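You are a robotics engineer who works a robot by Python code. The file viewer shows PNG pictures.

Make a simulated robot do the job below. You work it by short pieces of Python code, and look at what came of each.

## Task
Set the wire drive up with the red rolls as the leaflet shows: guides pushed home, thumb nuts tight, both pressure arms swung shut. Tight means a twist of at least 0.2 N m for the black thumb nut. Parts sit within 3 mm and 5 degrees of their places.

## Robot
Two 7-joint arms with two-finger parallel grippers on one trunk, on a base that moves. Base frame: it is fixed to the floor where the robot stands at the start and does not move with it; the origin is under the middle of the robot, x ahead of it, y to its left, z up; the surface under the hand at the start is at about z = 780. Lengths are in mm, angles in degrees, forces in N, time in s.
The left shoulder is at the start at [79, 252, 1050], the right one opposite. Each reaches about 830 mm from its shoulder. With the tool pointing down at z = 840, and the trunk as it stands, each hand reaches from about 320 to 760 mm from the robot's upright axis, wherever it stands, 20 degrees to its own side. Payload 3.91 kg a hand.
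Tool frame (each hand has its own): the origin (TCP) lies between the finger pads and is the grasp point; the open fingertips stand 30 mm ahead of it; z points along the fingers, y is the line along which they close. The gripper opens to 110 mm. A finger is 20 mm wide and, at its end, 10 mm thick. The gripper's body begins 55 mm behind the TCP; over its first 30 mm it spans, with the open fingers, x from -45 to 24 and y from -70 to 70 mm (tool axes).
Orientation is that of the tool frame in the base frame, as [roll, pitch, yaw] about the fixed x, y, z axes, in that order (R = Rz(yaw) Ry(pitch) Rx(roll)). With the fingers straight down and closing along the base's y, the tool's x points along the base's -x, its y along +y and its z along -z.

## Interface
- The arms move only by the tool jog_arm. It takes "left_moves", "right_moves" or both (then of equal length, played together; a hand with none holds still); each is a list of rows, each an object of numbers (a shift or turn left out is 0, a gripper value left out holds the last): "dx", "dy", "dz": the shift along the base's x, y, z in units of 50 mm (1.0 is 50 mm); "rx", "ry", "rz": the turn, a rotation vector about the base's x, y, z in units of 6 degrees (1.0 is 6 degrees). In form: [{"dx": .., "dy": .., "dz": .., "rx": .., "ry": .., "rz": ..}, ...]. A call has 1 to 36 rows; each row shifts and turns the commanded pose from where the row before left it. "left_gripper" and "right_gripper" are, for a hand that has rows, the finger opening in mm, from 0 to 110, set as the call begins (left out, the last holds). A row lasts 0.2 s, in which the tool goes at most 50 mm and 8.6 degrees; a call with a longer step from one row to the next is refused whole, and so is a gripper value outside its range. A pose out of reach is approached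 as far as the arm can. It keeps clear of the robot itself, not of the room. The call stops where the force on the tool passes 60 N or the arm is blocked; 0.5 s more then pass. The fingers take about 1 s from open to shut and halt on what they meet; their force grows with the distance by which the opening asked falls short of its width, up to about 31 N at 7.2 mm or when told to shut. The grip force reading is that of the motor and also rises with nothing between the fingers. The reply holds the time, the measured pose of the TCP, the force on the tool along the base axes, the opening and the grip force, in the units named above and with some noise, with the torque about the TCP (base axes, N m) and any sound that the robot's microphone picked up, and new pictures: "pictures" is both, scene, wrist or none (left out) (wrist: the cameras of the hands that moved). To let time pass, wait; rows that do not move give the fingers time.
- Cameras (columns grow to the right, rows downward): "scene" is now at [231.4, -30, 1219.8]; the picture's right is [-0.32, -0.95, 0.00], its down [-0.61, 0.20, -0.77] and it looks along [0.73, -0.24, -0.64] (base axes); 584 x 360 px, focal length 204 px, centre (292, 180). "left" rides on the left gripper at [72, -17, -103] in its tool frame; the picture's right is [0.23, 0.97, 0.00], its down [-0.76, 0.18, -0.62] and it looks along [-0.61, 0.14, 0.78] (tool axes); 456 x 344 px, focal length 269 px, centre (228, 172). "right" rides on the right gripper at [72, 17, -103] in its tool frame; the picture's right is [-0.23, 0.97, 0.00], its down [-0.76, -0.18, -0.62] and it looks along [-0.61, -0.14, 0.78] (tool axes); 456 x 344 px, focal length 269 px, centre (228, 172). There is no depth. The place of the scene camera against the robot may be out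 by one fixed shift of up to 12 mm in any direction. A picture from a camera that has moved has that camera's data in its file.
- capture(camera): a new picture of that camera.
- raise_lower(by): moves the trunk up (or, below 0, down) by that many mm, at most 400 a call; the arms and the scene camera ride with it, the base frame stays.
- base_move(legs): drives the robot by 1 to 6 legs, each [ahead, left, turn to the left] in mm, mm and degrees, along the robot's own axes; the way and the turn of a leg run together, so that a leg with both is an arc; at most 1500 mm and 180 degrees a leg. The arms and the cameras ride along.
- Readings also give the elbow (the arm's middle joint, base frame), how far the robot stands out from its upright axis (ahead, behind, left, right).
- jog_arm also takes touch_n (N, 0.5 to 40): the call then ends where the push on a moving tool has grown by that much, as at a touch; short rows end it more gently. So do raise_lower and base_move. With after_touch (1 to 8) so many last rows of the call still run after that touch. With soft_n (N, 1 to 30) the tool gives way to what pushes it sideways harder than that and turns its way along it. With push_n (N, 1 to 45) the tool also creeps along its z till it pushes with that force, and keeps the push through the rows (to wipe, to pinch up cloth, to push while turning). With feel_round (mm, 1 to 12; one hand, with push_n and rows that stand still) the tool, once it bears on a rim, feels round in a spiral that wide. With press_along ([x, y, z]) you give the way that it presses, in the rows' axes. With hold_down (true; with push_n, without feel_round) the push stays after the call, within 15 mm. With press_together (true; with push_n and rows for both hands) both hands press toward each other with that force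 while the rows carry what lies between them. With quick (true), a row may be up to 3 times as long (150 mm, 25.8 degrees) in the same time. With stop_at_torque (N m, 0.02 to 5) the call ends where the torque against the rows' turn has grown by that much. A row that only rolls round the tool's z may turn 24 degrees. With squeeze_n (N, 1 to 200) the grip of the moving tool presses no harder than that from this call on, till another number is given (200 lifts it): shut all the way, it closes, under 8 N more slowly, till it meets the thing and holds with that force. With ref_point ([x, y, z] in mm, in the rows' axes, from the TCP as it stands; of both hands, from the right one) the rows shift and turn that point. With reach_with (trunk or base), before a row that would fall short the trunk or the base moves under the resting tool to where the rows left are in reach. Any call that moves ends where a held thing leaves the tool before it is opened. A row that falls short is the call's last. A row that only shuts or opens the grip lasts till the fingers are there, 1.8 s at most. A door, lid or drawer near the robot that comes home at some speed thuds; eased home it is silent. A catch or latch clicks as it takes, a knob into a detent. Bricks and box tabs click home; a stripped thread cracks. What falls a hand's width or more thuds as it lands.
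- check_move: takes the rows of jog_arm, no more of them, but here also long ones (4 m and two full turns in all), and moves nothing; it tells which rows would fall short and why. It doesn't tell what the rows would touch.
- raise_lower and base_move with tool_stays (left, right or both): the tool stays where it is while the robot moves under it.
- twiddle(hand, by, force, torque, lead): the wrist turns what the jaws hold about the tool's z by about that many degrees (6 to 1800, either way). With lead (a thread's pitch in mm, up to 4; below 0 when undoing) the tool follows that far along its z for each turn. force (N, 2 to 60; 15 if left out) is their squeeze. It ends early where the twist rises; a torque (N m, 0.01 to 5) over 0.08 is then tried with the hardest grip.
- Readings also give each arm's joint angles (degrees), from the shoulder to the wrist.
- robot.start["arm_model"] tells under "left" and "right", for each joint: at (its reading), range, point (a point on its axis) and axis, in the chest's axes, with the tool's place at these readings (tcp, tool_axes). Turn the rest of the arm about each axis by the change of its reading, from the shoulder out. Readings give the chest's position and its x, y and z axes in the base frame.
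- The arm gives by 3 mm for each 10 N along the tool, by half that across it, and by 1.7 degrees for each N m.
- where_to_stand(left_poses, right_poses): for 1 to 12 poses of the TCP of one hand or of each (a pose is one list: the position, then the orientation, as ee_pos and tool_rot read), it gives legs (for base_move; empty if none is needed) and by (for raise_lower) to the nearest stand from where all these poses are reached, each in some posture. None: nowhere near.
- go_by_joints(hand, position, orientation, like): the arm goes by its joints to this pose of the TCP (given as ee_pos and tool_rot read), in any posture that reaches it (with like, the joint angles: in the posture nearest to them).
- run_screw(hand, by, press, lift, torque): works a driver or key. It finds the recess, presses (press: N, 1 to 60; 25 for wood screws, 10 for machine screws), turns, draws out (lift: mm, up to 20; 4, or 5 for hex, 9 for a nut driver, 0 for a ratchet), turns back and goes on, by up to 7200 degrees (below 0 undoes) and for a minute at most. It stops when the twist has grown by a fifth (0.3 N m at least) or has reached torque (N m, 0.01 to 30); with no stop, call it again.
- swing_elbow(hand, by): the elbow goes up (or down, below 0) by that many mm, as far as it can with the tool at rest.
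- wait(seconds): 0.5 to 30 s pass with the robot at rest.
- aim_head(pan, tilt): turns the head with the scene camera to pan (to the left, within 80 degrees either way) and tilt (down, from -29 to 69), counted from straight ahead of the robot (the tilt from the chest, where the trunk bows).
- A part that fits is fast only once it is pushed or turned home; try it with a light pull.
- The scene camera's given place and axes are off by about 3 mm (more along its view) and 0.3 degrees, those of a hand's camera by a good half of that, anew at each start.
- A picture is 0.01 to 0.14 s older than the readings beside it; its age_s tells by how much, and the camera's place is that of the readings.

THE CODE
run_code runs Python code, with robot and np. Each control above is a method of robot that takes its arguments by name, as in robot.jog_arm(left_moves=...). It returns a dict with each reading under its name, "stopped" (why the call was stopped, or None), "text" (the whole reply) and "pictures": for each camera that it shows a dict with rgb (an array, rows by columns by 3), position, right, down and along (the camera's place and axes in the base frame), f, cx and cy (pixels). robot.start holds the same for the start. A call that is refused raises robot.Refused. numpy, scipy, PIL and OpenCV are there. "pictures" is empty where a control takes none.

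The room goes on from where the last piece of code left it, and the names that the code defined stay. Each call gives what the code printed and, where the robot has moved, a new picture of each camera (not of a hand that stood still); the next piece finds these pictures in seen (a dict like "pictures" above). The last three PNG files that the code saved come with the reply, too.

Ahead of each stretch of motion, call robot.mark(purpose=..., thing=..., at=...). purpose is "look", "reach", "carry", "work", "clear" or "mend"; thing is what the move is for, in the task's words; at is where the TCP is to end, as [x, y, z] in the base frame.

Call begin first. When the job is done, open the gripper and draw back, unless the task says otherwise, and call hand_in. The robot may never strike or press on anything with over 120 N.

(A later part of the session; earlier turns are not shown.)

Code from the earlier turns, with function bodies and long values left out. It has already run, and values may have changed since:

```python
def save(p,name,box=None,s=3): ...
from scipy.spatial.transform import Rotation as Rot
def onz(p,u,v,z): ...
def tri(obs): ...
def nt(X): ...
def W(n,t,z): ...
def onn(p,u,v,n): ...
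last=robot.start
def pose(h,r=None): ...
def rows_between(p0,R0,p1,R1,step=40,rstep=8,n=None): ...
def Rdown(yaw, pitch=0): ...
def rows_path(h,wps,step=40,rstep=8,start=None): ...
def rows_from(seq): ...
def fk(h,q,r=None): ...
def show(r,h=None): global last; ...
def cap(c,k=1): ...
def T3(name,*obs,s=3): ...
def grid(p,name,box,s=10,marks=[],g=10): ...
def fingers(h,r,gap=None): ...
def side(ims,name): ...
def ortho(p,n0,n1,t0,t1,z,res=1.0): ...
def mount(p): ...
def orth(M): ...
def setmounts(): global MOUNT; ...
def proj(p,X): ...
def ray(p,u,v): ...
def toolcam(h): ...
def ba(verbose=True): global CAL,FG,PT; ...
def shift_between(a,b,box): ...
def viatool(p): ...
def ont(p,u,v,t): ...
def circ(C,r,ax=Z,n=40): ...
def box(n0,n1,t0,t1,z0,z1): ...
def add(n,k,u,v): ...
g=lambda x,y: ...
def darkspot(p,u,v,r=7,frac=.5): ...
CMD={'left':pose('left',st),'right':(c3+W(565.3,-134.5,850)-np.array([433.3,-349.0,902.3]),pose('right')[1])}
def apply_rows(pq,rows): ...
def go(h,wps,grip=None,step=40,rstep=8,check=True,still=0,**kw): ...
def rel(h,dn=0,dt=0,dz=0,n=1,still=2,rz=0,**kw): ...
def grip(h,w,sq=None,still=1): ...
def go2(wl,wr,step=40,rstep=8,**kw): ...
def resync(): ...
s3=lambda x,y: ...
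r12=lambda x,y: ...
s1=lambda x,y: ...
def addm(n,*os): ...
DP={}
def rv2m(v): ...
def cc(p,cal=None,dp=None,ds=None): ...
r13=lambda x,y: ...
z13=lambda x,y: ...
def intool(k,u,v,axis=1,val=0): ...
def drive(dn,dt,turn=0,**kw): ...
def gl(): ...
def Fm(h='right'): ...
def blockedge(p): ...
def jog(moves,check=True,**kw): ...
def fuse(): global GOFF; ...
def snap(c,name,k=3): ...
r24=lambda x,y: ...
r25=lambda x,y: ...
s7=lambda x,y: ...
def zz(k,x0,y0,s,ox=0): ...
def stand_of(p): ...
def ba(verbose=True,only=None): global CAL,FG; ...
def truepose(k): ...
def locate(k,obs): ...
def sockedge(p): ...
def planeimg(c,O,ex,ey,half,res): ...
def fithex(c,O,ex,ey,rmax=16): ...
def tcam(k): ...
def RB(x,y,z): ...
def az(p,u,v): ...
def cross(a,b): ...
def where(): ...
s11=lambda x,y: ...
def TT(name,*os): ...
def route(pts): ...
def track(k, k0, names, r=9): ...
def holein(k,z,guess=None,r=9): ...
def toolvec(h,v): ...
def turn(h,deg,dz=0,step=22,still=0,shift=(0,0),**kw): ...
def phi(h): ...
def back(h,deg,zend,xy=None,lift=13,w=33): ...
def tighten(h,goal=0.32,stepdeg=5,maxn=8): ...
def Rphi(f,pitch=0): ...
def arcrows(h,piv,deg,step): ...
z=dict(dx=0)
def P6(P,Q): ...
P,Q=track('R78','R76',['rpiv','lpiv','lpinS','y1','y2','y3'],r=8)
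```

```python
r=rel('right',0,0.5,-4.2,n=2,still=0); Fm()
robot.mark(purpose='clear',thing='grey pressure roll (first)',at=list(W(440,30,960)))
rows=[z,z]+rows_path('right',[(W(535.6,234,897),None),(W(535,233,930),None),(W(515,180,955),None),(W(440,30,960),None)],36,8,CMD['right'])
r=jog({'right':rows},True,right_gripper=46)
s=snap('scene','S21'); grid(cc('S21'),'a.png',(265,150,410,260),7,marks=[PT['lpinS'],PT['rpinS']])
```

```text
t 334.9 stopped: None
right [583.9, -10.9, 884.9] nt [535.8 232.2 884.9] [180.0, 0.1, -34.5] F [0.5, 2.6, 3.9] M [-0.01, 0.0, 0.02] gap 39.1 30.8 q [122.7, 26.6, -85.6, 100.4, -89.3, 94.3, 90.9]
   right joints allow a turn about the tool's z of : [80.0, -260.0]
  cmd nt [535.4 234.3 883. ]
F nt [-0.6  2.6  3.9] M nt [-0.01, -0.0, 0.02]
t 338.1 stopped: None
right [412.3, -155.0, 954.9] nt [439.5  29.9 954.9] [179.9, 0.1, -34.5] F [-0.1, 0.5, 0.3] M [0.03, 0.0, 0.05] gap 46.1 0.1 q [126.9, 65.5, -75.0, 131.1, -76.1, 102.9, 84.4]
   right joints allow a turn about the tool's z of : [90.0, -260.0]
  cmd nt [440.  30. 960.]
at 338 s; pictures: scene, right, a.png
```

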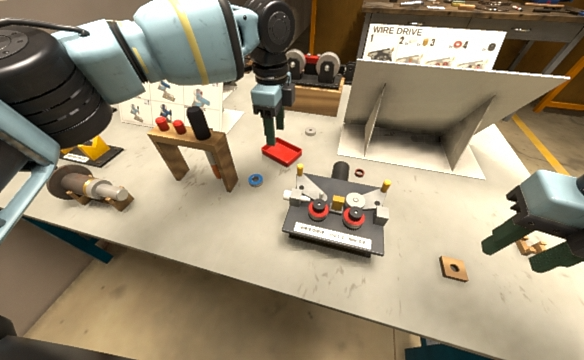

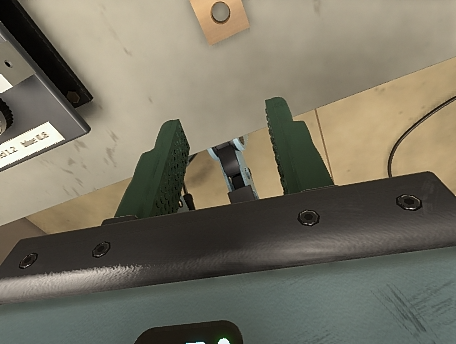

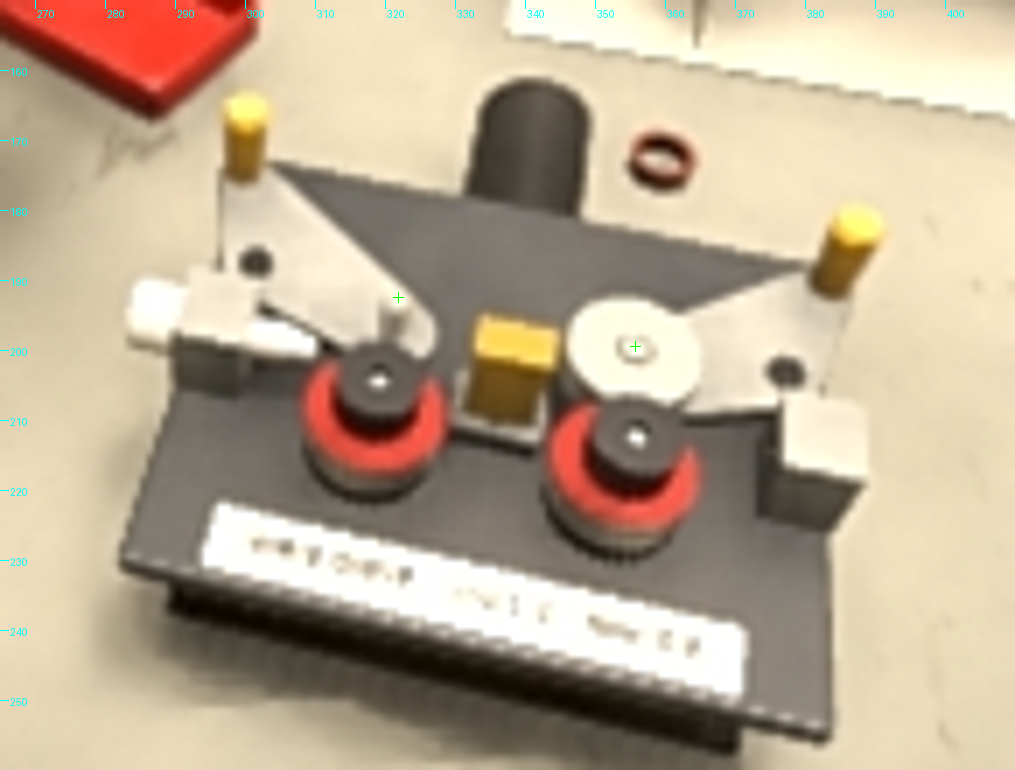

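```python
c=cc('S21'); print('stand corners',nt(onz(c,338,154,780)),nt(onz(c,357,60,1030)),nt(onz(c,343,122,780)),'grey2',nt(onz(c,310.5,130.3,794)))
robot.mark(purpose='reach',thing='grey pressure roll (second)',at=list(W(865,394.6,815)))
r=drive(30,-98,-42,tool_stays='left'); where()
def shoulder():
    A=np.array(last['chest axes']); return nt(np.array(last['chest position'])+20*A[0]+252*A[1])
print('shoulder',shoulder(),'elbow',nt(np.array(last['left_elbow'])))
```

```text
stand corners [776.7 285.  780. ] [ 858.4  287.1 1030. ] [971.1 288.8 780. ] grey2 [863.  394.8 794. ]
t 344.7 stopped: None
left [764.0, 135.7, 943.4] nt [638.9 440.3 943.4] [-179.2, 0.6, 65.1] F [0.4, -0.3, -0.6] M [0.02, 0.03, 0.04] gap 58.4 0.0 q [145.8, 104.8, -92.7, 112.9, 93.4, -110.3, -46.1]
right [69.1, -345.8, 955.5] nt [ 206.3 -286.   955.5] [179.8, 0.2, -77.1] F [-0.3, 0.5, -0.6] M [0.02, 0.01, -0.03] gap 46.1 0.0 q [127.2, 65.3, -74.9, 131.0, -75.9, 103.1, 84.6]
base [116.3, 120.6, -59.8] [ 55.8 158.    0. ]
base nt [ 55.8 158. ] hd -59.8 -35.3
shoulder [ 265.4  322.4 1050.2] elbow [ 409.9  622.7 1027.3]
at 345 s; pictures: scene, right
```

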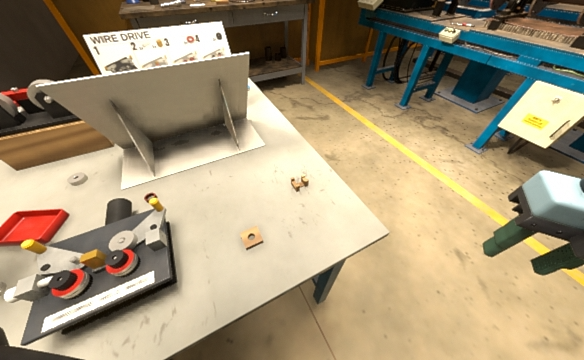

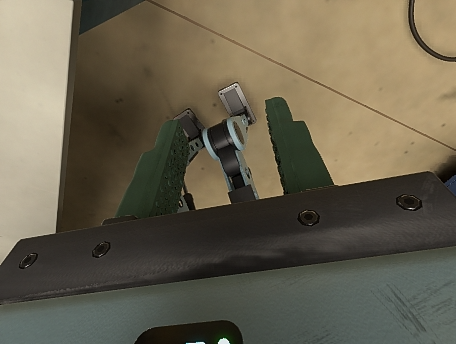

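```python
robot.mark(purpose='look',thing='grey pressure roll (second) and torch rack',at=list(pose('left')[0]))
r=show(robot.aim_head(pan=68,tilt=42),'left')
s=snap('scene','S22'); c=cc('S22'); print(nt(c['position']))
grid(c,'a.png',(0,0,584,360),2,g=50,marks=[PT['torch'],PT['stoolFR'],PT['stoolBR'],PT['grey2'],PT['lpinS'],PT['blue1']])
```

```text
t 346.4 stopped: None
left [763.8, 135.4, 943.6] nt [638.9 440.  943.6] [-179.2, 0.6, 65.0] F [-0.4, -0.3, -0.4] M [-0.02, 0.02, 0.02] gap 58.4 0.0 q [145.8, 104.7, -92.8, 112.8, 93.4, -110.3, -46.1]
[ 243.   127.2 1221. ]
at 346 s; pictures: scene, a.png
```

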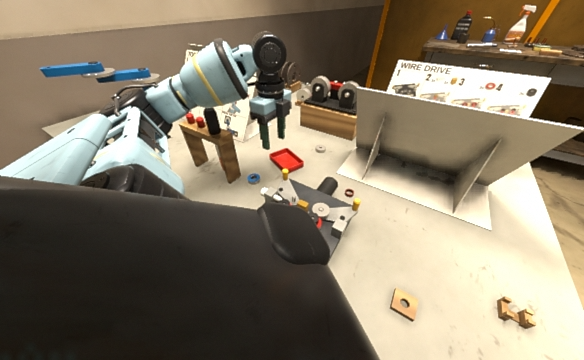

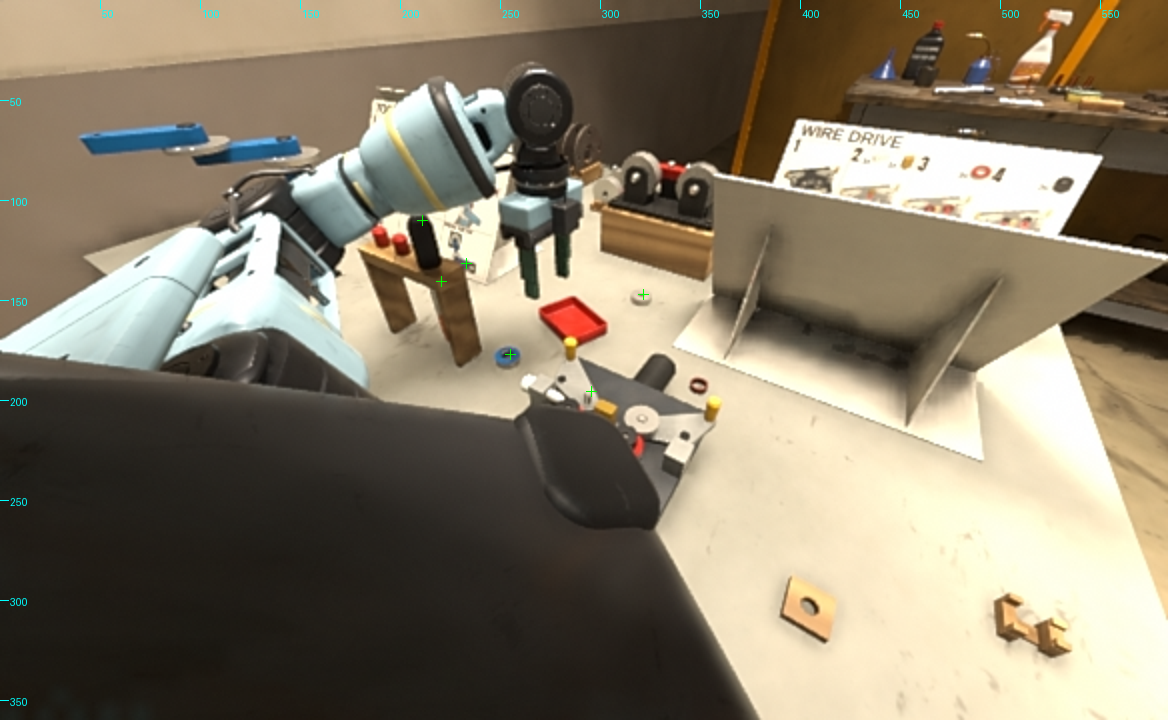

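```python
robot.mark(purpose='reach',thing='grey pressure roll (second)',at=list(W(865,394.6,815)))
r=show(robot.raise_lower(by=80)); resync()
print('shoulder',shoulder(),'elbow',nt(np.array(last['left_elbow'])),last['chest axes'])
for P in (W(850,390,1000),W(865,394.6,815)):
    print(robot.check_move(left_moves=rows_path('left',[(W(720,375,1020),Rphi(-10)),(P,Rphi(-20))],400,80,CMD['left']))['text'])
```

```text
t 347.9 stopped: None
left [765.0, 133.7, 1023.1] nt [ 640.7  438.9 1023.1] [-179.1, 0.5, 65.1] F [0.4, -0.1, 0.9] M [0.01, 0.0, 0.0] gap 58.4 0.0 q [82.3, 108.2, -49.0, 110.8, 103.3, -93.2, -48.3]
right [69.0, -346.7, 1034.3] nt [ 206.6 -286.9 1034.3] [179.9, 0.2, -77.1] F [-0.1, -0.2, 0.5] M [-0.01, -0.01, -0.02] gap 46.1 0.1 q [100.9, 58.9, -50.4, 128.3, -80.6, 115.0, 85.6]
shoulder [ 254.2  330.3 1128.2] elbow [ 396.7  625.9 1191.6] [[0.4444, -0.7666, -0.4636], [0.8651, 0.5015, 0.0], [0.2325, -0.401, 0.8861]]
every row is in reach
every row is in reach
at 348 s; pictures: scene, right, left
```

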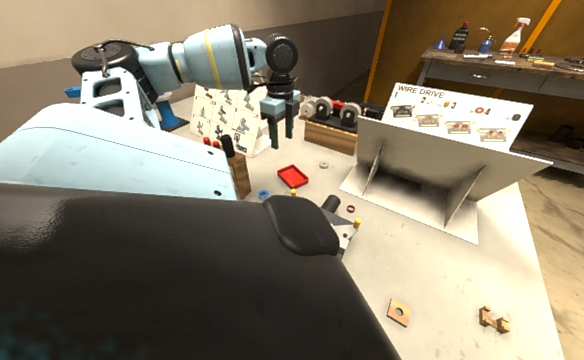

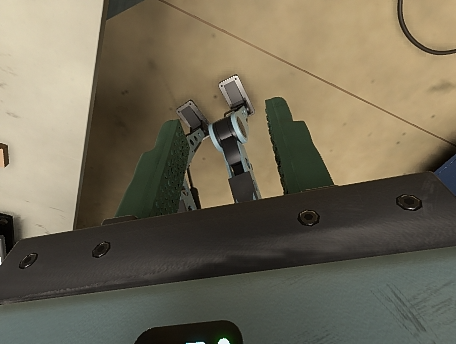

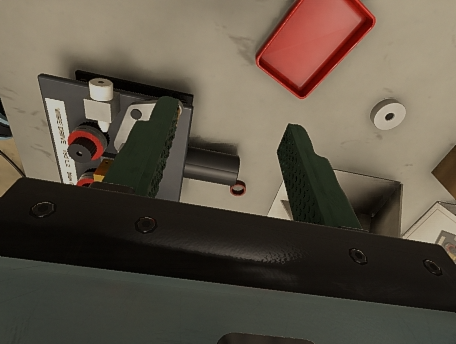

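```python
def simik(h,q0,wps,r=None,n=20,w=np.ones(7)):
    q=np.array(q0,float); P0,R0_,_=fk(h,q,r); Qa=Rot.from_matrix(R0_); out=[]
    for P1_,Qb in wps:
        dv=(Qb*Qa.inv()).as_rotvec()
        for i in range(1,n+1):
            Pt=P0+(P1_-P0)*i/n; Qt=Rot.from_rotvec(dv*i/n)*Qa
            for it in range(3):
                def err(q):
                    p,R_,_=fk(h,q,r); return np.r_[(Pt-p),np.degrees((Qt*Rot.from_matrix(R_).inv()).as_rotvec())*5]
                e=err(q); J=np.array([(e-err(q+np.eye(7)[k]*.01))/.01 for k in range(7)]).T
                q=q+w*(np.linalg.pinv(J*w)@e)
            out.append(q.copy())
        P0,Qa=P1_,Qb
    return out
def clear(q,r=None):
    p,R_,pts=fk('left',q,r); S_,E_,W_=nt(pts[1]),nt(pts[3]),nt(pts[5]); best=1e9
    for A_,B_ in((S_,E_),(E_,W_)):
        for s_ in np.linspace(0,1,30):
            X_=A_+(B_-A_)*s_; dh=max(np.hypot(X_[0]-560,X_[1]-579)-16,0); best=min(best,np.hypot(dh,max(X_[2]-1005,0)))
    return nt(p),E_,round(best)
q0=last['left_joint angles']
for wps in ([(W(850,392,990),Rphi(-20)),(W(865,394.6,815),Rphi(-20))],[(W(740,360,1030),Rphi(-20)),(W(865,392,1000),Rphi(-20)),(W(865,394.6,815),Rphi(-20))]):
    qs=simik('left',q0,wps)
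    for q in qs[1::3]: print(np.round(q),*clear(q))
    print()
qs2=simik('left',qs[-1],[(W(860,392,900),Rphi(-20)),(W(700,340,955),Rphi(-60)),(W(535,305.6,955),Rphi(-90)),(W(535,305.6,885),Rphi(-90))])
for q in qs2[3::4]: print(np.round(q),*clear(q))
```

```text
[ 81. 104. -47. 107. 101. -95. -51.] [ 660.7  435.6 1020. ] [ 415.6  618.4 1179.5] 191
[ 81.  97. -44. 100.  97. -99. -55.] [ 692.3  428.3 1015. ] [ 444.1  603.6 1157.9] 170
[  81.   90.  -41.   93.   91. -103.  -60.] [ 723.8  421.1 1010. ] [ 471.5  584.1 1134. ] 144
[  84.   82.  -40.   85.   84. -106.  -66.] [ 755.4  413.8 1005. ] [ 497.   559.3 1112.4] 118
[  88.   75.  -40.   76.   77. -109.  -74.] [ 786.9  406.5 1000. ] [ 520.2  530.2 1097.9] 104
[  94.   69.  -42.   65.   71. -109.  -82.] [818.5 399.3 995. ] [ 541.2  497.6 1092.5] 111
[ 101.   62.  -45.   52.   64. -108.  -92.] [850. 392. 990.] [ 560.5  460.1 1097. ] 138
[  97.   62.  -44.   52.   65. -105.  -92.] [852.2 392.4 963.7] [ 558.8  461.5 1087.1] 131
[  94.   61.  -44.   51.   66. -102.  -92.] [854.5 392.8 937.5] [ 557.5  461.1 1077.7] 125
[ 92.  61. -45.  50.  66. -98. -93.] [856.7 393.2 911.2] [ 556.8  458.8 1068.5] 122
[ 90.  60. -45.  47.  66. -95. -94.] [859.  393.6 885. ] [ 556.7  454.5 1059.5] 121
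[ 88.  58. -45.  44.  66. -92. -95.] [861.2 393.9 858.8] [ 557.2  447.9 1050.7] 124
[ 87.  56. -45.  40.  66. -89. -97.] [863.5 394.3 832.5] [ 558.5  438.3 1042.2] 130

[ 82. 105. -47. 109. 102. -95. -49.] [ 649.7  432.4 1024. ] [ 409.   621.1 1183.9] 197
[ 81. 101. -44. 106. 100. -98. -51.] [ 664.8  420.3 1025. ] [ 428.6  612.2 1170.3] 185
[  81.   96.  -42.  104.   97. -101.  -53.] [ 679.8  408.3 1026. ] [ 447.8  601.3 1155.2] 170
[  82.   91.  -40.  100.   94. -104.  -56.] [ 694.9  396.2 1027. ] [ 466.6  588.  1139.5] 153
[  84.   86.  -38.   97.   90. -108.  -59.] [ 709.9  384.1 1028. ] [ 484.4  572.4 1124.5] 134
[  86.   81.  -38.   94.   87. -111.  -62.] [ 725.   372.1 1029. ] [ 500.8  555.1 1112.1] 117
[  88.   77.  -38.   90.   83. -113.  -66.] [ 740.  360. 1030.] [ 515.6  536.9 1102.9] 108
[  90.   75.  -39.   85.   80. -113.  -70.] [ 758.7  364.8 1025.5] [ 523.   526.7 1099. ] 106
[  92.   72.  -40.   79.   77. -113.  -74.] [ 777.5  369.6 1021. ] [ 530.6  515.3 1096.2] 106
[  94.   70.  -41.   73.   73. -113.  -78.] [ 796.2  374.4 1016.5] [ 538.5  502.6 1094.8] 110
[  96.   67.  -42.   67.   70. -112.  -82.] [ 815.   379.2 1012. ] [ 546.7  488.4 1095.1] 118
[  99.   64.  -43.   59.   66. -111.  -87.] [ 833.7  384.  1007.5] [ 555.2  472.2 1097.6] 130
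[ 103.   61.  -45.   51.   63. -110.  -92.] [ 852.5  388.8 1003. ] [ 564.   452.9 1103.4] 148
[ 105.   58.  -46.   44.   60. -107.  -96.] [865.  392.1 990.7] [ 569.3  439.2 1105.3] 160
[ 101.   59.  -45.   45.   62. -104.  -95.] [865.  392.5 963. ] [ 566.5  443.5 1092.5] 148
[  97.   59.  -45.   45.   63. -101.  -95.] [865.  392.9 935.2] [ 564.1  445.9 1080.7] 139
[ 94.  59. -45.  45.  64. -98. -95.] [865.  393.3 907.5] [ 562.1  446.3 1069.7] 133
[ 91.  58. -45.  44.  65. -94. -96.] [865.  393.7 879.8] [ 560.6  444.4 1059.3] 130
[ 88.  57. -45.  41.  65. -91. -96.] [865.  394.1 852. ] [ 559.7  440.1 1049.2] 131
[ 87.  55. -45.  38.  65. -88. -98.] [865.  394.5 824.3] [ 559.6  432.8 1039.5] 135

[ 87.  56. -45.  40.  65. -89. -97.] [864.  394.1 832. ] [ 558.8  436.9 1041.7] 131
[ 88.  57. -45.  42.  65. -91. -96.] [863.  393.6 849. ] [ 558.3  442.7 1047.2] 127
[ 89.  58. -45.  44.  65. -93. -95.] [862. 393. 866.] [ 558.   447.2 1052.9] 125
[ 90.  59. -45.  46.  65. -95. -94.] [861.  392.5 883. ] [ 558.1  450.7 1058.7] 125
[ 91.  60. -44.  48.  65. -97. -93.] [860. 392. 900.] [ 558.4  453.1 1064.6] 125
[ 85.  66. -43.  63.  71. -99. -92.] [828.  381.6 911. ] [ 541.   489.  1063.3] 96
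[ 81.  71. -42.  75.  76. -99. -92.] [796.  371.2 922. ] [ 526.2  515.4 1069.8] 86
[ 78.  76. -41.  86.  80. -99. -94.] [764.  360.8 933. ] [ 513.2  535.9 1080.3] 89
[ 76.  80. -41.  95.  84. -98. -95.] [732.  350.4 944. ] [ 501.7  551.9 1092.7] 100
[ 75.  83. -40. 103.  87. -98. -97.] [700. 340. 955.] [ 491.6  564.4 1105.4] 113
[ 73.  87. -41. 111.  90. -95. -98.] [667.  333.1 955. ] [ 479.3  577.1 1119.8] 128
[ 72.  91. -42. 118.  92. -92. -99.] [634.  326.2 955. ] [ 468.4  586.7 1133.5] 142
[  71.   94.  -42.  125.   93.  -90. -100.] [601.  319.4 955. ] [ 459.2  593.6 1145.2] 155
[  71.   96.  -43.  132.   94.  -88. -101.] [568.  312.5 955. ] [ 451.9  598.5 1154. ] 166
[  72.   97.  -43.  139.   94.  -87. -101.] [535.  305.6 955. ] [ 447.2  601.3 1159.5] 174
[  70.   97.  -45.  139.   92.  -85. -101.] [535.  305.6 941. ] [ 448.2  600.7 1158.1] 171
[  69.   97.  -46.  139.   90.  -83. -101.] [535.  305.6 927. ] [ 449.7  599.8 1155.8] 166
[  67.   97.  -48.  139.   87.  -81. -100.] [535.  305.6 913. ] [ 451.7  598.7 1152.9] 161
[  66.   96.  -50.  138.   85.  -79. -100.] [535.  305.6 899. ] [ 453.9  597.4 1149.3] 155
[  65.   95.  -51.  138.   82.  -78. -100.] [535.  305.6 885. ] [ 456.3  595.9 1144.9] 149
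at 348 s; pictures: none, as the robot has not moved
```

```python
r=go('left',[(W(755,412,1020),Rphi(-10))],step=30)
cl=clear(last['left_joint angles']); print(cl)
qs=simik('left',last['left_joint angles'],[(W(858,393,1000),Rphi(-20)),(W(865,394.6,860),Rphi(-20))]); m_=min(clear(q)[2] for q in qs); print('predicted least',m_)
if m_>98:
    r=go('left',[(W(852,393,1003),Rphi(-20)),(W(864,394,975),Rphi(-20)),(W(865,394.6,862),Rphi(-20))],step=30)
    print(clear(last['left_joint angles']))
snap('left','L21'); grid(cc('L21'),'a.png',(130,30,330,190),5,marks=[PT['grey2'],circ(PT['grey2'],19.5)])
```

```text
t 349.2 stopped: None
left [855.6, 60.8, 1017.2] nt [ 753.3  410.1 1017.2] [-179.6, 0.2, 55.6] F [0.7, -0.4, -0.1] M [0.02, 0.01, 0.02] gap 58.4 0.0 q [83.9, 81.3, -36.7, 84.7, 83.4, -109.5, -64.5]
   left joints allow a turn about the tool's z of : [100.0, -230.0]
  cmd nt [ 755.  412. 1020.]
(array([ 753.6,  411.2, 1018.5]), array([ 500.1,  555.8, 1110.5]), 116)
predicted least 104
t 351.6 stopped: None
left [951.8, 2.0, 861.5] nt [865.3 396.5 861.5] [-179.8, 0.1, 45.6] F [0.1, 0.2, -0.3] M [-0.01, -0.01, 0.03] gap 58.4 0.1 q [89.1, 57.0, -44.0, 41.5, 64.1, -92.5, -96.7]
   left joints allow a turn about the tool's z of : [70.0, -280.0]
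  cmd nt [865.  394.6 862. ]
(array([864.9, 397.4, 862.4]), array([ 559.9,  441.5, 1053. ]), 131)
at 352 s; pictures: scene, left, a.png
```

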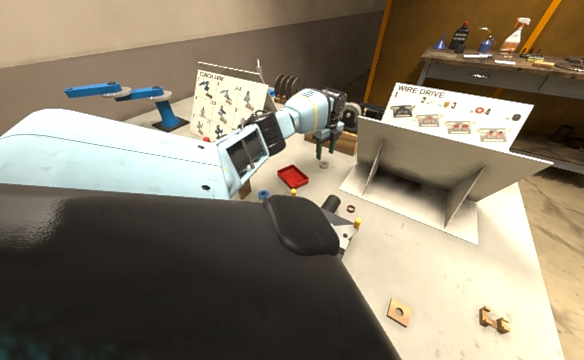

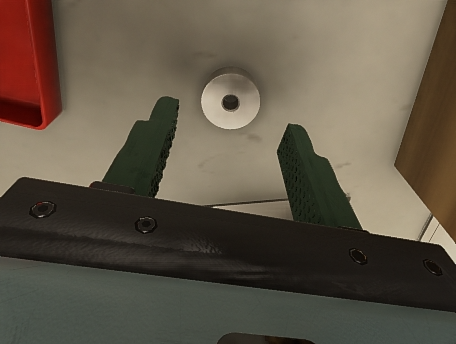

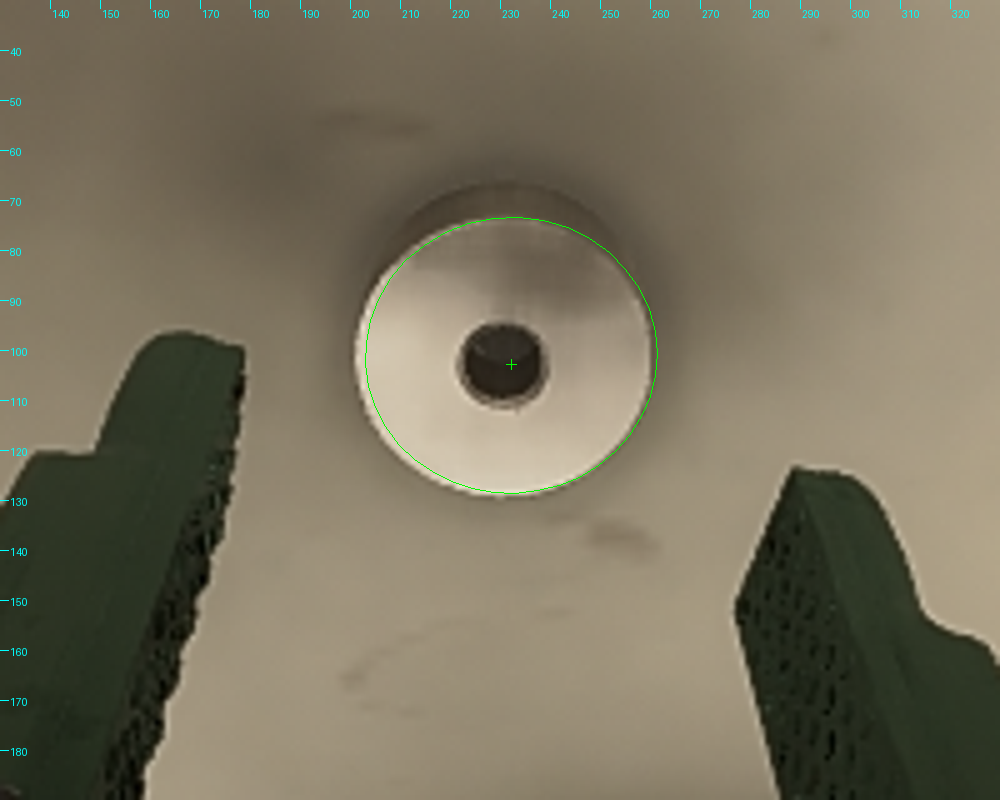

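```python
hh=intool('L21',230.6,103,2,67.3); d=toolvec('left',hh-[-1.5,0,0]); print(hh,d)
tg=nt(CMD['left'][0])+0.7*d
r=go('left',[(W(tg[0],tg[1],828),None),(W(tg[0],tg[1],815.5),None)],grip=52,step=17,touch_n=6)
snap('left','L22'); grid(cc('L22'),'a.png',(130,50,330,210),5,marks=[PT['grey2'],circ(PT['grey2'],19.5)])
hh=holein('L22',pose('left')[0][2]-794,r=13); print(hh,toolvec('left',hh))
```

```text
[-2.3  0.3 67.3] [ 0.  -0.8  0. ]
t 353.8 stopped: None
left [949.6, 0.1, 815.6] nt [864.1 393.9 815.6] [-179.8, 0.1, 45.6] F [-0.2, -0.4, 0.3] M [0.0, -0.01, 0.0] gap 52.3 0.1 q [85.9, 54.2, -43.7, 36.9, 63.8, -87.2, -98.5]
   left joints allow a turn about the tool's z of : [70.0, -280.0]
  cmd nt [865.  394.  815.5]
[ 0.6  0.2 21.6] [0.4 0.5 0. ]
at 354 s; pictures: scene, left, a.png
```

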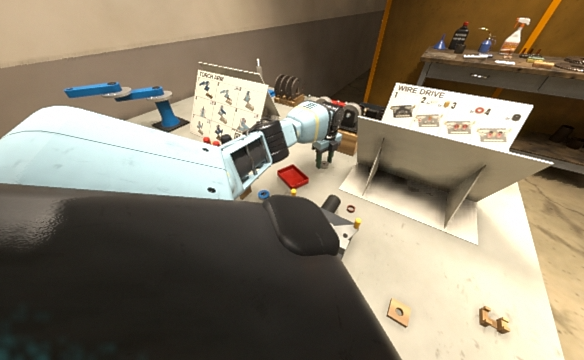

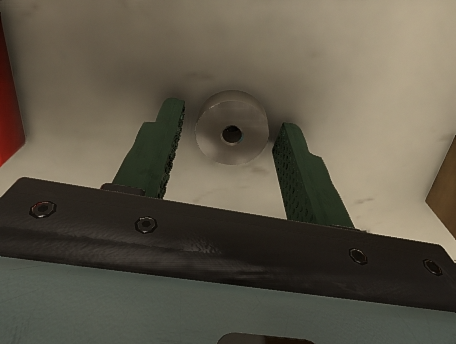

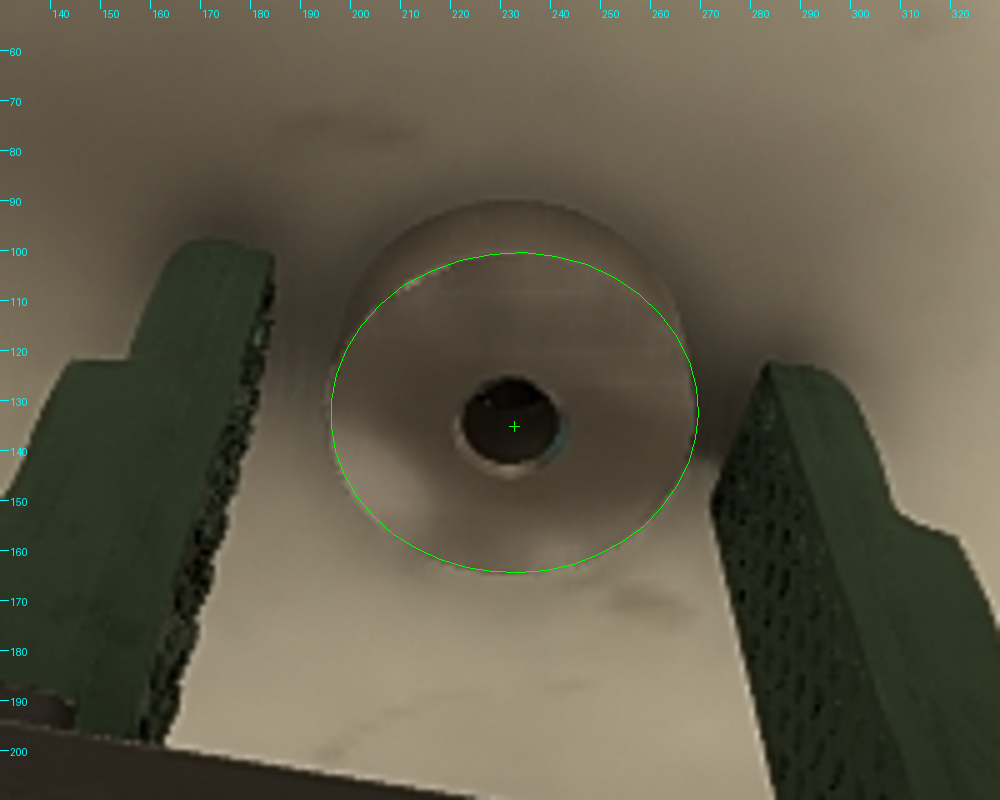

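```python
wps=[(W(862,394,900),Rphi(-20)),(W(852,392,1000),Rphi(-25)),(W(745,385,1015),Rphi(-45)),(W(600,325,985),Rphi(-80)),(W(536,305.6,956),Rphi(-90))]
qs=simik('left',last['left_joint angles'],wps,n=10); print(min(clear(q)[2] for q in qs),np.round(qs[-1]))
grip('left',0); snap('left','L23')
robot.mark(purpose='carry',thing='grey pressure roll (second)',at=list(W(534.8,305.5,886)))
r=go('left',wps,step=36,still=1); print(clear(last['left_joint angles']))
snap('left','L24')
grid(cc('L24'),'a.png',(110,10,370,180),4,marks=[PT['rpinS'],PT['lpinS'],PT['rpiv'],PT['lpiv'],PT['lblk_BI'],PT['lblk_FI'],PT['x1'],PT['x4']])
```

```text
104 [  74.   97.  -45.  139.   94.  -88. -101.]
t 354.6 stopped: None
left [949.6, -0.0, 815.6] nt [864.1 393.8 815.6] [-179.8, 0.1, 45.6] F [-0.3, 0.1, -0.8] M [0.04, 0.02, 0.0] gap 39.2 31.2 q [85.9, 54.2, -43.7, 36.9, 63.8, -87.2, -98.5]
   left_mean force : [0.03, -0.07, -0.03]
   right_mean force : [-0.14, -0.19, -0.17]
   left joints allow a turn about the tool's z of : [70.0, -280.0]
  cmd nt [865.  394.  815.5]
t 358.8 stopped: None
left [612.8, 55.9, 957.8] nt [534.4 305.  957.8] [180.0, 0.3, -24.6] F [-0.5, -0.5, -1.1] M [0.0, 0.02, -0.01] gap 39.2 31.0 q [73.4, 97.6, -43.9, 139.0, 95.3, -87.4, -101.2]
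   left joints allow a turn about the tool's z of : [70.0, -270.0]
  cmd nt [536.  305.6 956. ]
(array([533.3, 306.7, 959.2]), array([ 445.6,  602.6, 1160.2]), 176)
at 359 s; pictures: scene, left, a.png
```

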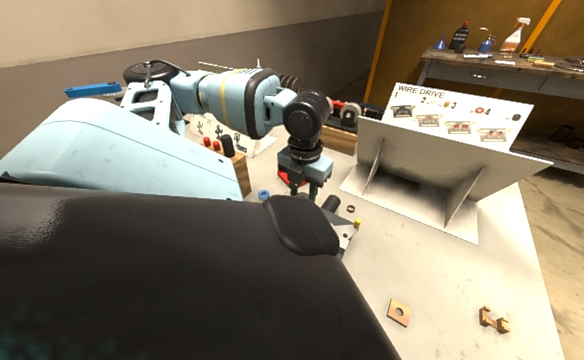

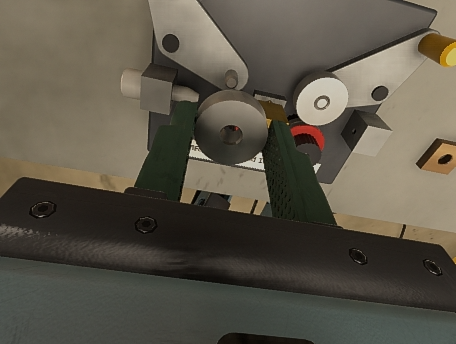

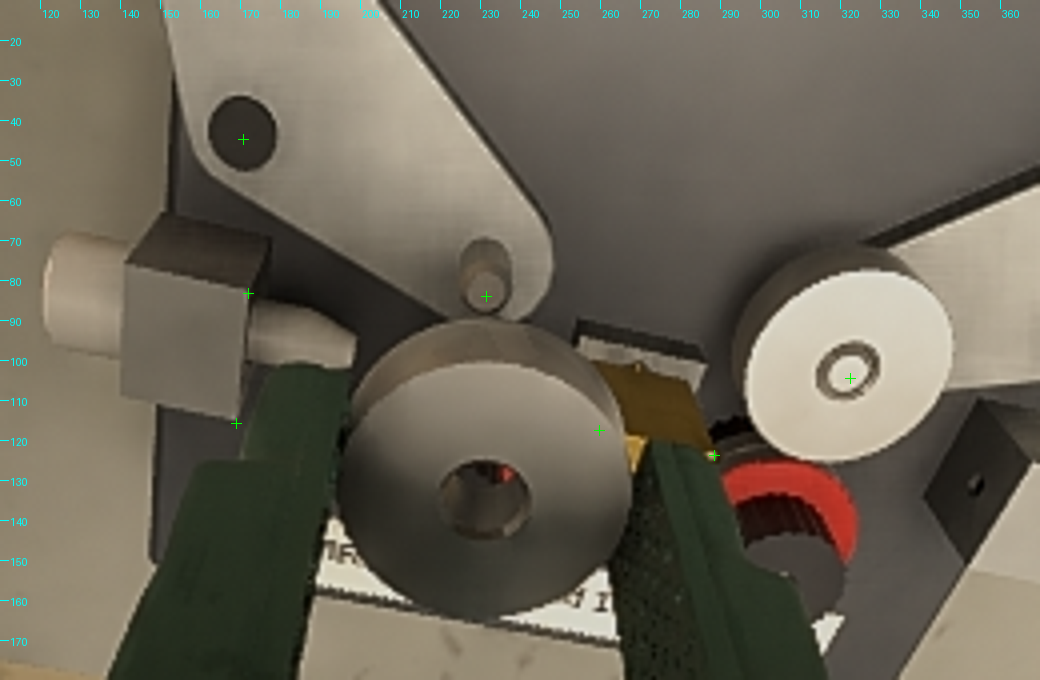

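```python
P,Q=locate('L24',{'lpiv':('L24',170.7,43.1),'rpinS':('L24',322.2,102.7),'lblk_BI':('L24',172,82),'lblk_FI':('L24',169.2,114.6),'rpiv':('L24',380,93.7)})
c=cc('L24'); PT['lpinS2']=onz(c,231.4,82.5,865.3); print(nt(PT['lpinS2']),nt(PT['lpinS']))
PT['z1']=onz(c,141.3,75.6,869.5); PT['z2']=onz(c,140,108.6,869.5); print(nt(PT['z1']),nt(PT['z2']))
GH=intool('L24',231.4,134.9,2,21.6); print(GH)
t=tcam('L24'); grid(t,'a.png',(175,60,285,180),8,marks=[circ(GH,19.5),circ(GH,6),circ(GH+[0,0,14],19.5)])
hole=nt(P+Q.apply([GH[0],GH[1],35.6])); print('hole',hole)
d=nt(PT['lpinS2'])-hole; tg=nt(CMD['left'][0])+0.7*d
r=go('left',[(W(tg[0]+0.5,tg[1],915),None)],step=21,still=1)
TR=['lpiv','rpinS','lblk_BI','lblk_FI','z1','z2','rpiv']
snap('left','L25'); P,Q=track('L25','L24',TR,r=8); hole=nt(P+Q.apply([GH[0],GH[1],35.6])); print('hole',hole)
grid(cc('L25'),'b.png',(90,30,370,200),4,marks=[PT[k] for k in TR])
```

```text
true [533.3 305.6 959.1] [180.    0.3 -24.6] res [ 0.   0.2  0.   0.4  0.  -0.2 -0.2 -0.2  0.2 -0.1]
[534.8 305.5 865.3] [534.8 305.5 865.3]
[526.6 369.3 869.5] [500.6 369.5 869.5]
[ 0.1 -0.1 21.6]
hole [533.2 305.6 923.5]
t 359.5 stopped: None
left [613.0, 55.8, 917.0] nt [534.7 305.  917. ] [180.0, 0.3, -24.5] F [-0.6, -0.2, -1.4] M [-0.02, -0.03, 0.0] gap 39.2 30.9 q [68.9, 96.7, -48.4, 138.7, 88.2, -81.6, -100.6]
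   left joints allow a turn about the tool's z of : [70.0, -270.0]
  cmd nt [537.6 305.5 915. ]
['lpiv', 'rpinS', 'lblk_BI', 'lblk_FI', 'z1', 'z2', 'rpiv']
true [534.9 304.2 917.8] [-180.     0.3  -24.5] res [-0.7 -0.4 -0.2  0.2 -0.5 -0.2  3.7  0.7 -0.9 -0.3 -0.6 -0.3 -0.2  0.3]
hole [534.8 304.3 882.2]
at 360 s; pictures: scene, left, a.png, b.png
```

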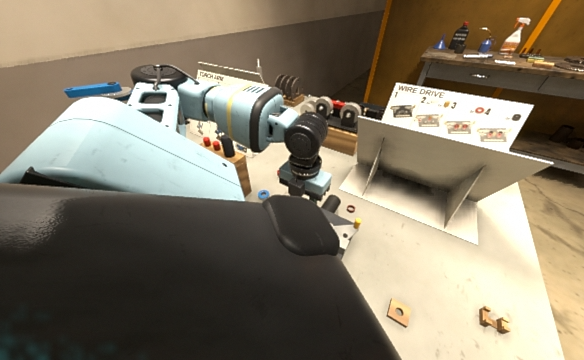

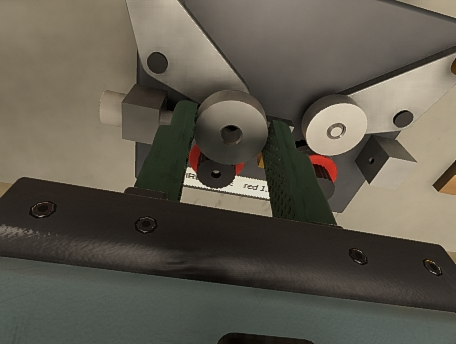

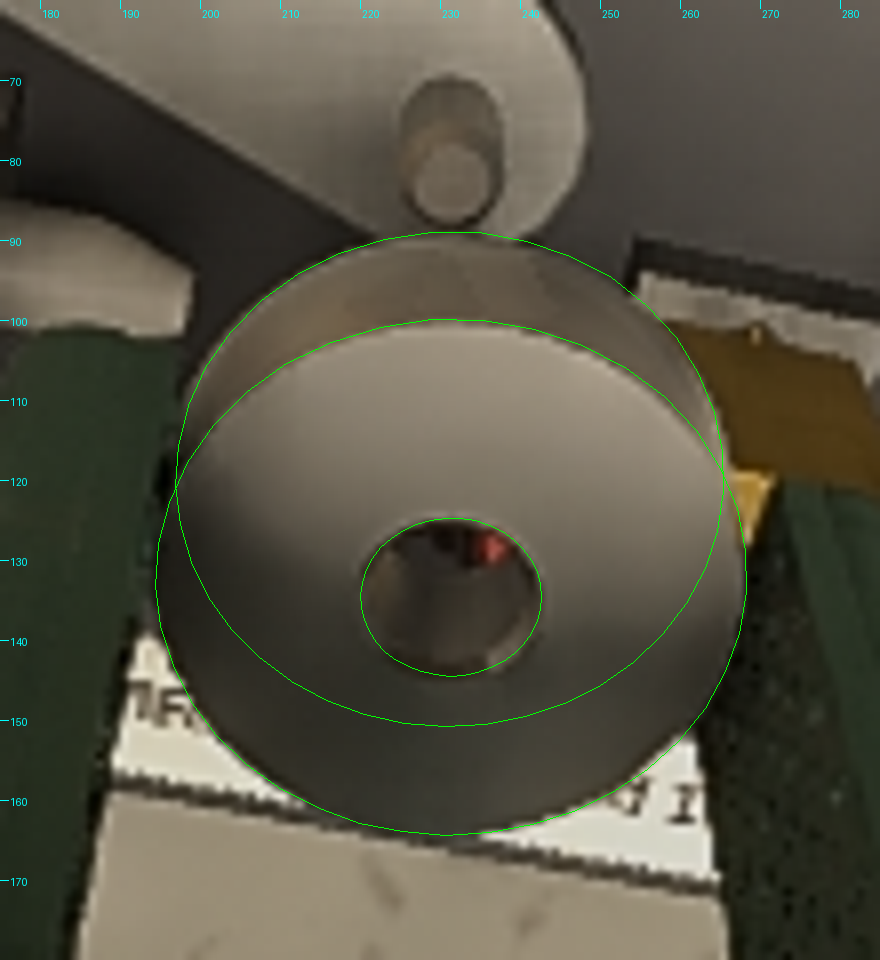

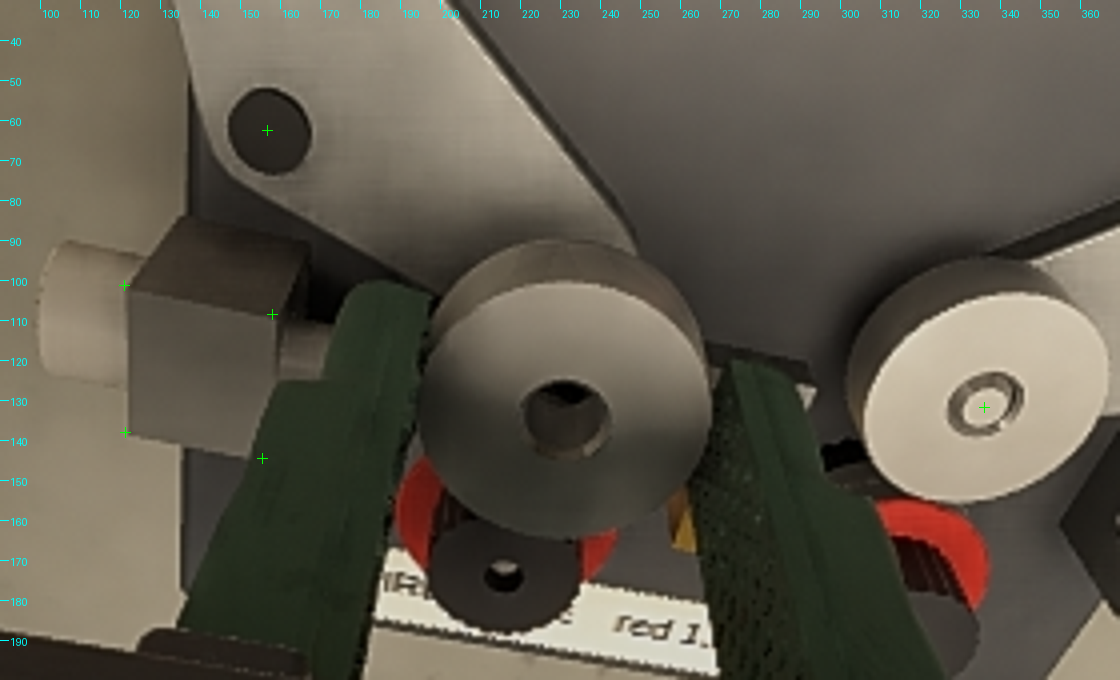

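```python
TR=['lpiv','rpinS','lblk_BI','z1','z2','rpiv']; DP.pop('L25')
P,Q=track('L25','L24',TR,r=8); hole=nt(P+Q.apply([0,-0.1,35.6])); print('hole',hole)
d=nt(PT['lpinS2'])-hole; tg=nt(CMD['left'][0])+0.7*d
r=go('left',[(W(tg[0]+0.2,tg[1],902),None)],step=5,still=1,touch_n=6)
snap('left','L26'); P,Q=track('L26','L25',TR,r=8); hole=nt(P+Q.apply([0,-0.1,35.6])); print('hole',hole)
grid(cc('L26'),'b.png',(90,30,370,200),4,marks=[PT[k] for k in TR])
```

```text
['lpiv', 'rpinS', 'lblk_BI', 'z1', 'z2', 'rpiv']
true [535.  304.6 918. ] [180.    0.3 -24.5] res [-0.1 -0.1  0.2  0.1  0.2  0.  -0.2 -0.   0.1 -0.1 -0.   0.2]
hole [534.8 304.7 882.4]
t 360.5 stopped: None
left [614.7, 56.2, 902.8] nt [536.  306.1 902.8] [-179.9, 0.3, -24.5] F [0.1, -0.3, -1.1] M [-0.02, 0.0, -0.02] gap 39.2 31.2 q [67.2, 96.4, -50.1, 138.3, 85.8, -79.5, -100.5]
   left joints allow a turn about the tool's z of : [70.0, -270.0]
  cmd nt [537.8 306.  902. ]
['lpiv', 'rpinS', 'lblk_BI', 'z1', 'z2', 'rpiv']
true [535.4 306.2 903.5] [-179.9    0.3  -24.5] res [ 0.1 -0.1  0.2  0.1 -0.2  0.3  0.   0.1  0.  -0.3 -0.   0. ]
hole [535.2 306.3 867.9]
at 361 s; pictures: scene, left, b.png
```

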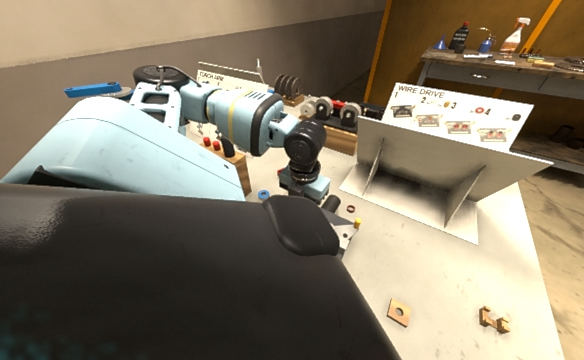

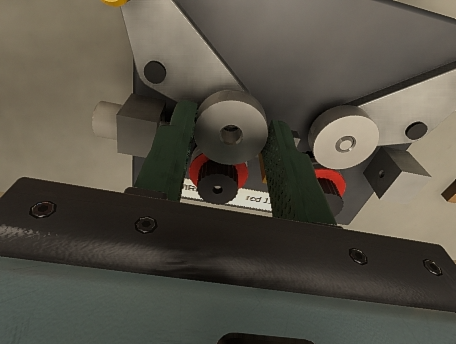

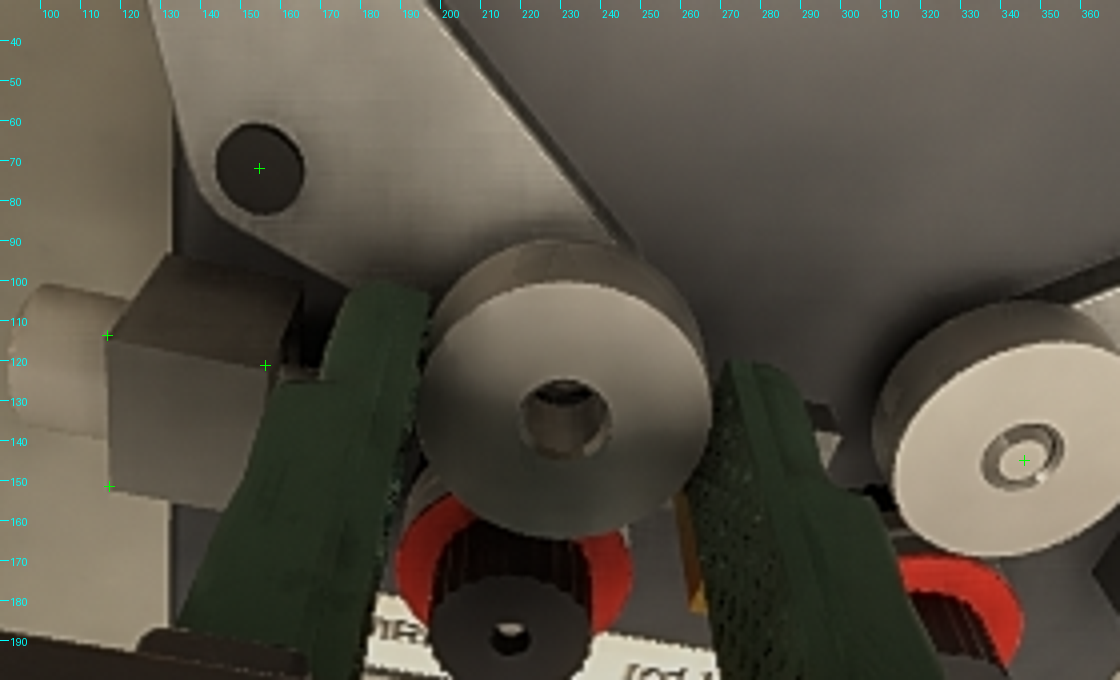

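```python
r=go('left',[(W(537.6,305.5,900.5),None),(W(537.6,305.5,880),None)],step=2,touch_n=9,still=1); Fm('left')
snap('left','L27'); P,Q=track('L27','L26',TR,r=8); hole=nt(P+Q.apply([0,-0.1,35.6])); print('hole',hole)
grid(cc('L27'),'b.png',(70,30,400,210),3,marks=[PT[k] for k in TR]+[PT['lpinS']])
```

```text
t 363.4 stopped: stopped in row 12 (left hand): the force on the tool changed by as much as was asked; the commanded pose now lies on the row's line, as far along as the tool got
left [615.3, 55.1, 886.3] nt [537.  305.3 886.3] [-179.8, 0.2, -24.5] F [-0.4, 1.4, 0.3] M [-0.01, 0.05, 0.01] gap 39.2 30.7 q [65.3, 94.9, -51.3, 137.5, 82.7, -78.4, -99.8]
   left joints allow a turn about the tool's z of : [70.0, -270.0]
   stopped in row 12 (left hand) : the force on the tool changed by as much as was asked; the commanded pose now lies on the row's line, as far along as the tool got
  cmd nt [537.6 305.5 886.3]
F nt [-0.9  1.1  0.3] M nt [-0.03, 0.04, 0.01]
['lpiv', 'rpinS', 'z1', 'z2', 'rpiv']
true [536.4 304.9 886.6] [-179.8    0.2  -24.5] res [-0.   0.   0.2  0.   0.   0.2 -0.   0.  -0.1 -0.2]
hole [536.3 305.1 851. ]
at 363 s; pictures: scene, left, b.png
```

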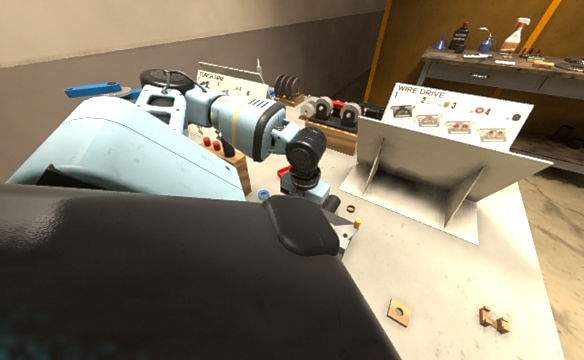

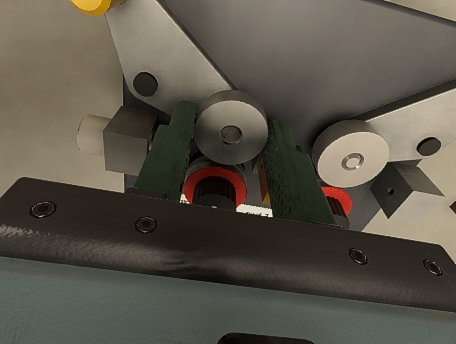

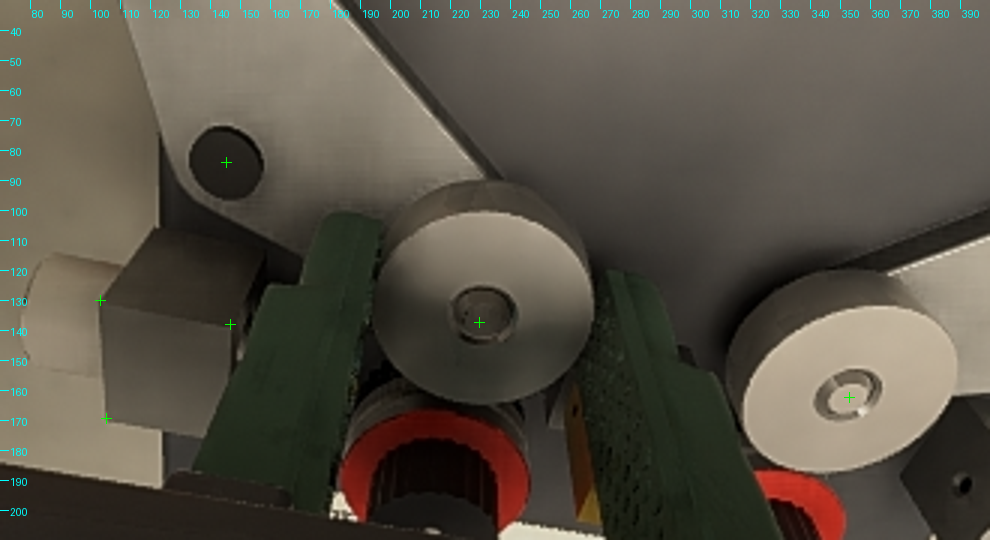

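```python
robot.mark(purpose='work',thing='grey pressure roll (second)',at=list(W(534.8,305.5,886)))
r=rel('left',-3.0,0.6,-3.5,n=4,still=2); Fm('left')
snap('left','L28'); P,Q=track('L28','L27',TR,r=8); hole=nt(P+Q.apply([0,-0.1,35.6])); print('hole',hole)
grid(cc('L28'),'b.png',(170,70,300,210),6,marks=[PT[k] for k in TR]+[PT['lpinS']])
```

```text
t 364.6 stopped: None
left [612.1, 55.9, 885.1] nt [533.8 304.7 885.1] [-179.8, -0.2, -24.5] F [3.8, -1.0, 7.3] M [0.02, -0.07, -0.03] gap 39.2 30.8 q [65.2, 95.1, -51.4, 138.1, 82.2, -78.1, -99.2]
   left_mean force : [3.96, -0.51, 6.79]
   right_mean force : [0.08, -0.01, 0.2]
   left joints allow a turn about the tool's z of : [70.0, -270.0]
  cmd nt [534.6 306.1 882.8]
F nt [3.8 1.2 6.8] M nt [0.05, -0.06, -0.03]
['lpiv', 'rpinS', 'lblk_BI', 'z1', 'z2', 'rpiv']
true [534.8 305.  886.5] [-179.8   -0.2  -24.5] res [-0.2  0.4  0.1  0.1  0.2 -1.1 -0.   0.1 -0.   0.6  0.1 -0. ]
hole [534.9 305.2 850.9]
at 365 s; pictures: scene, b.png
```

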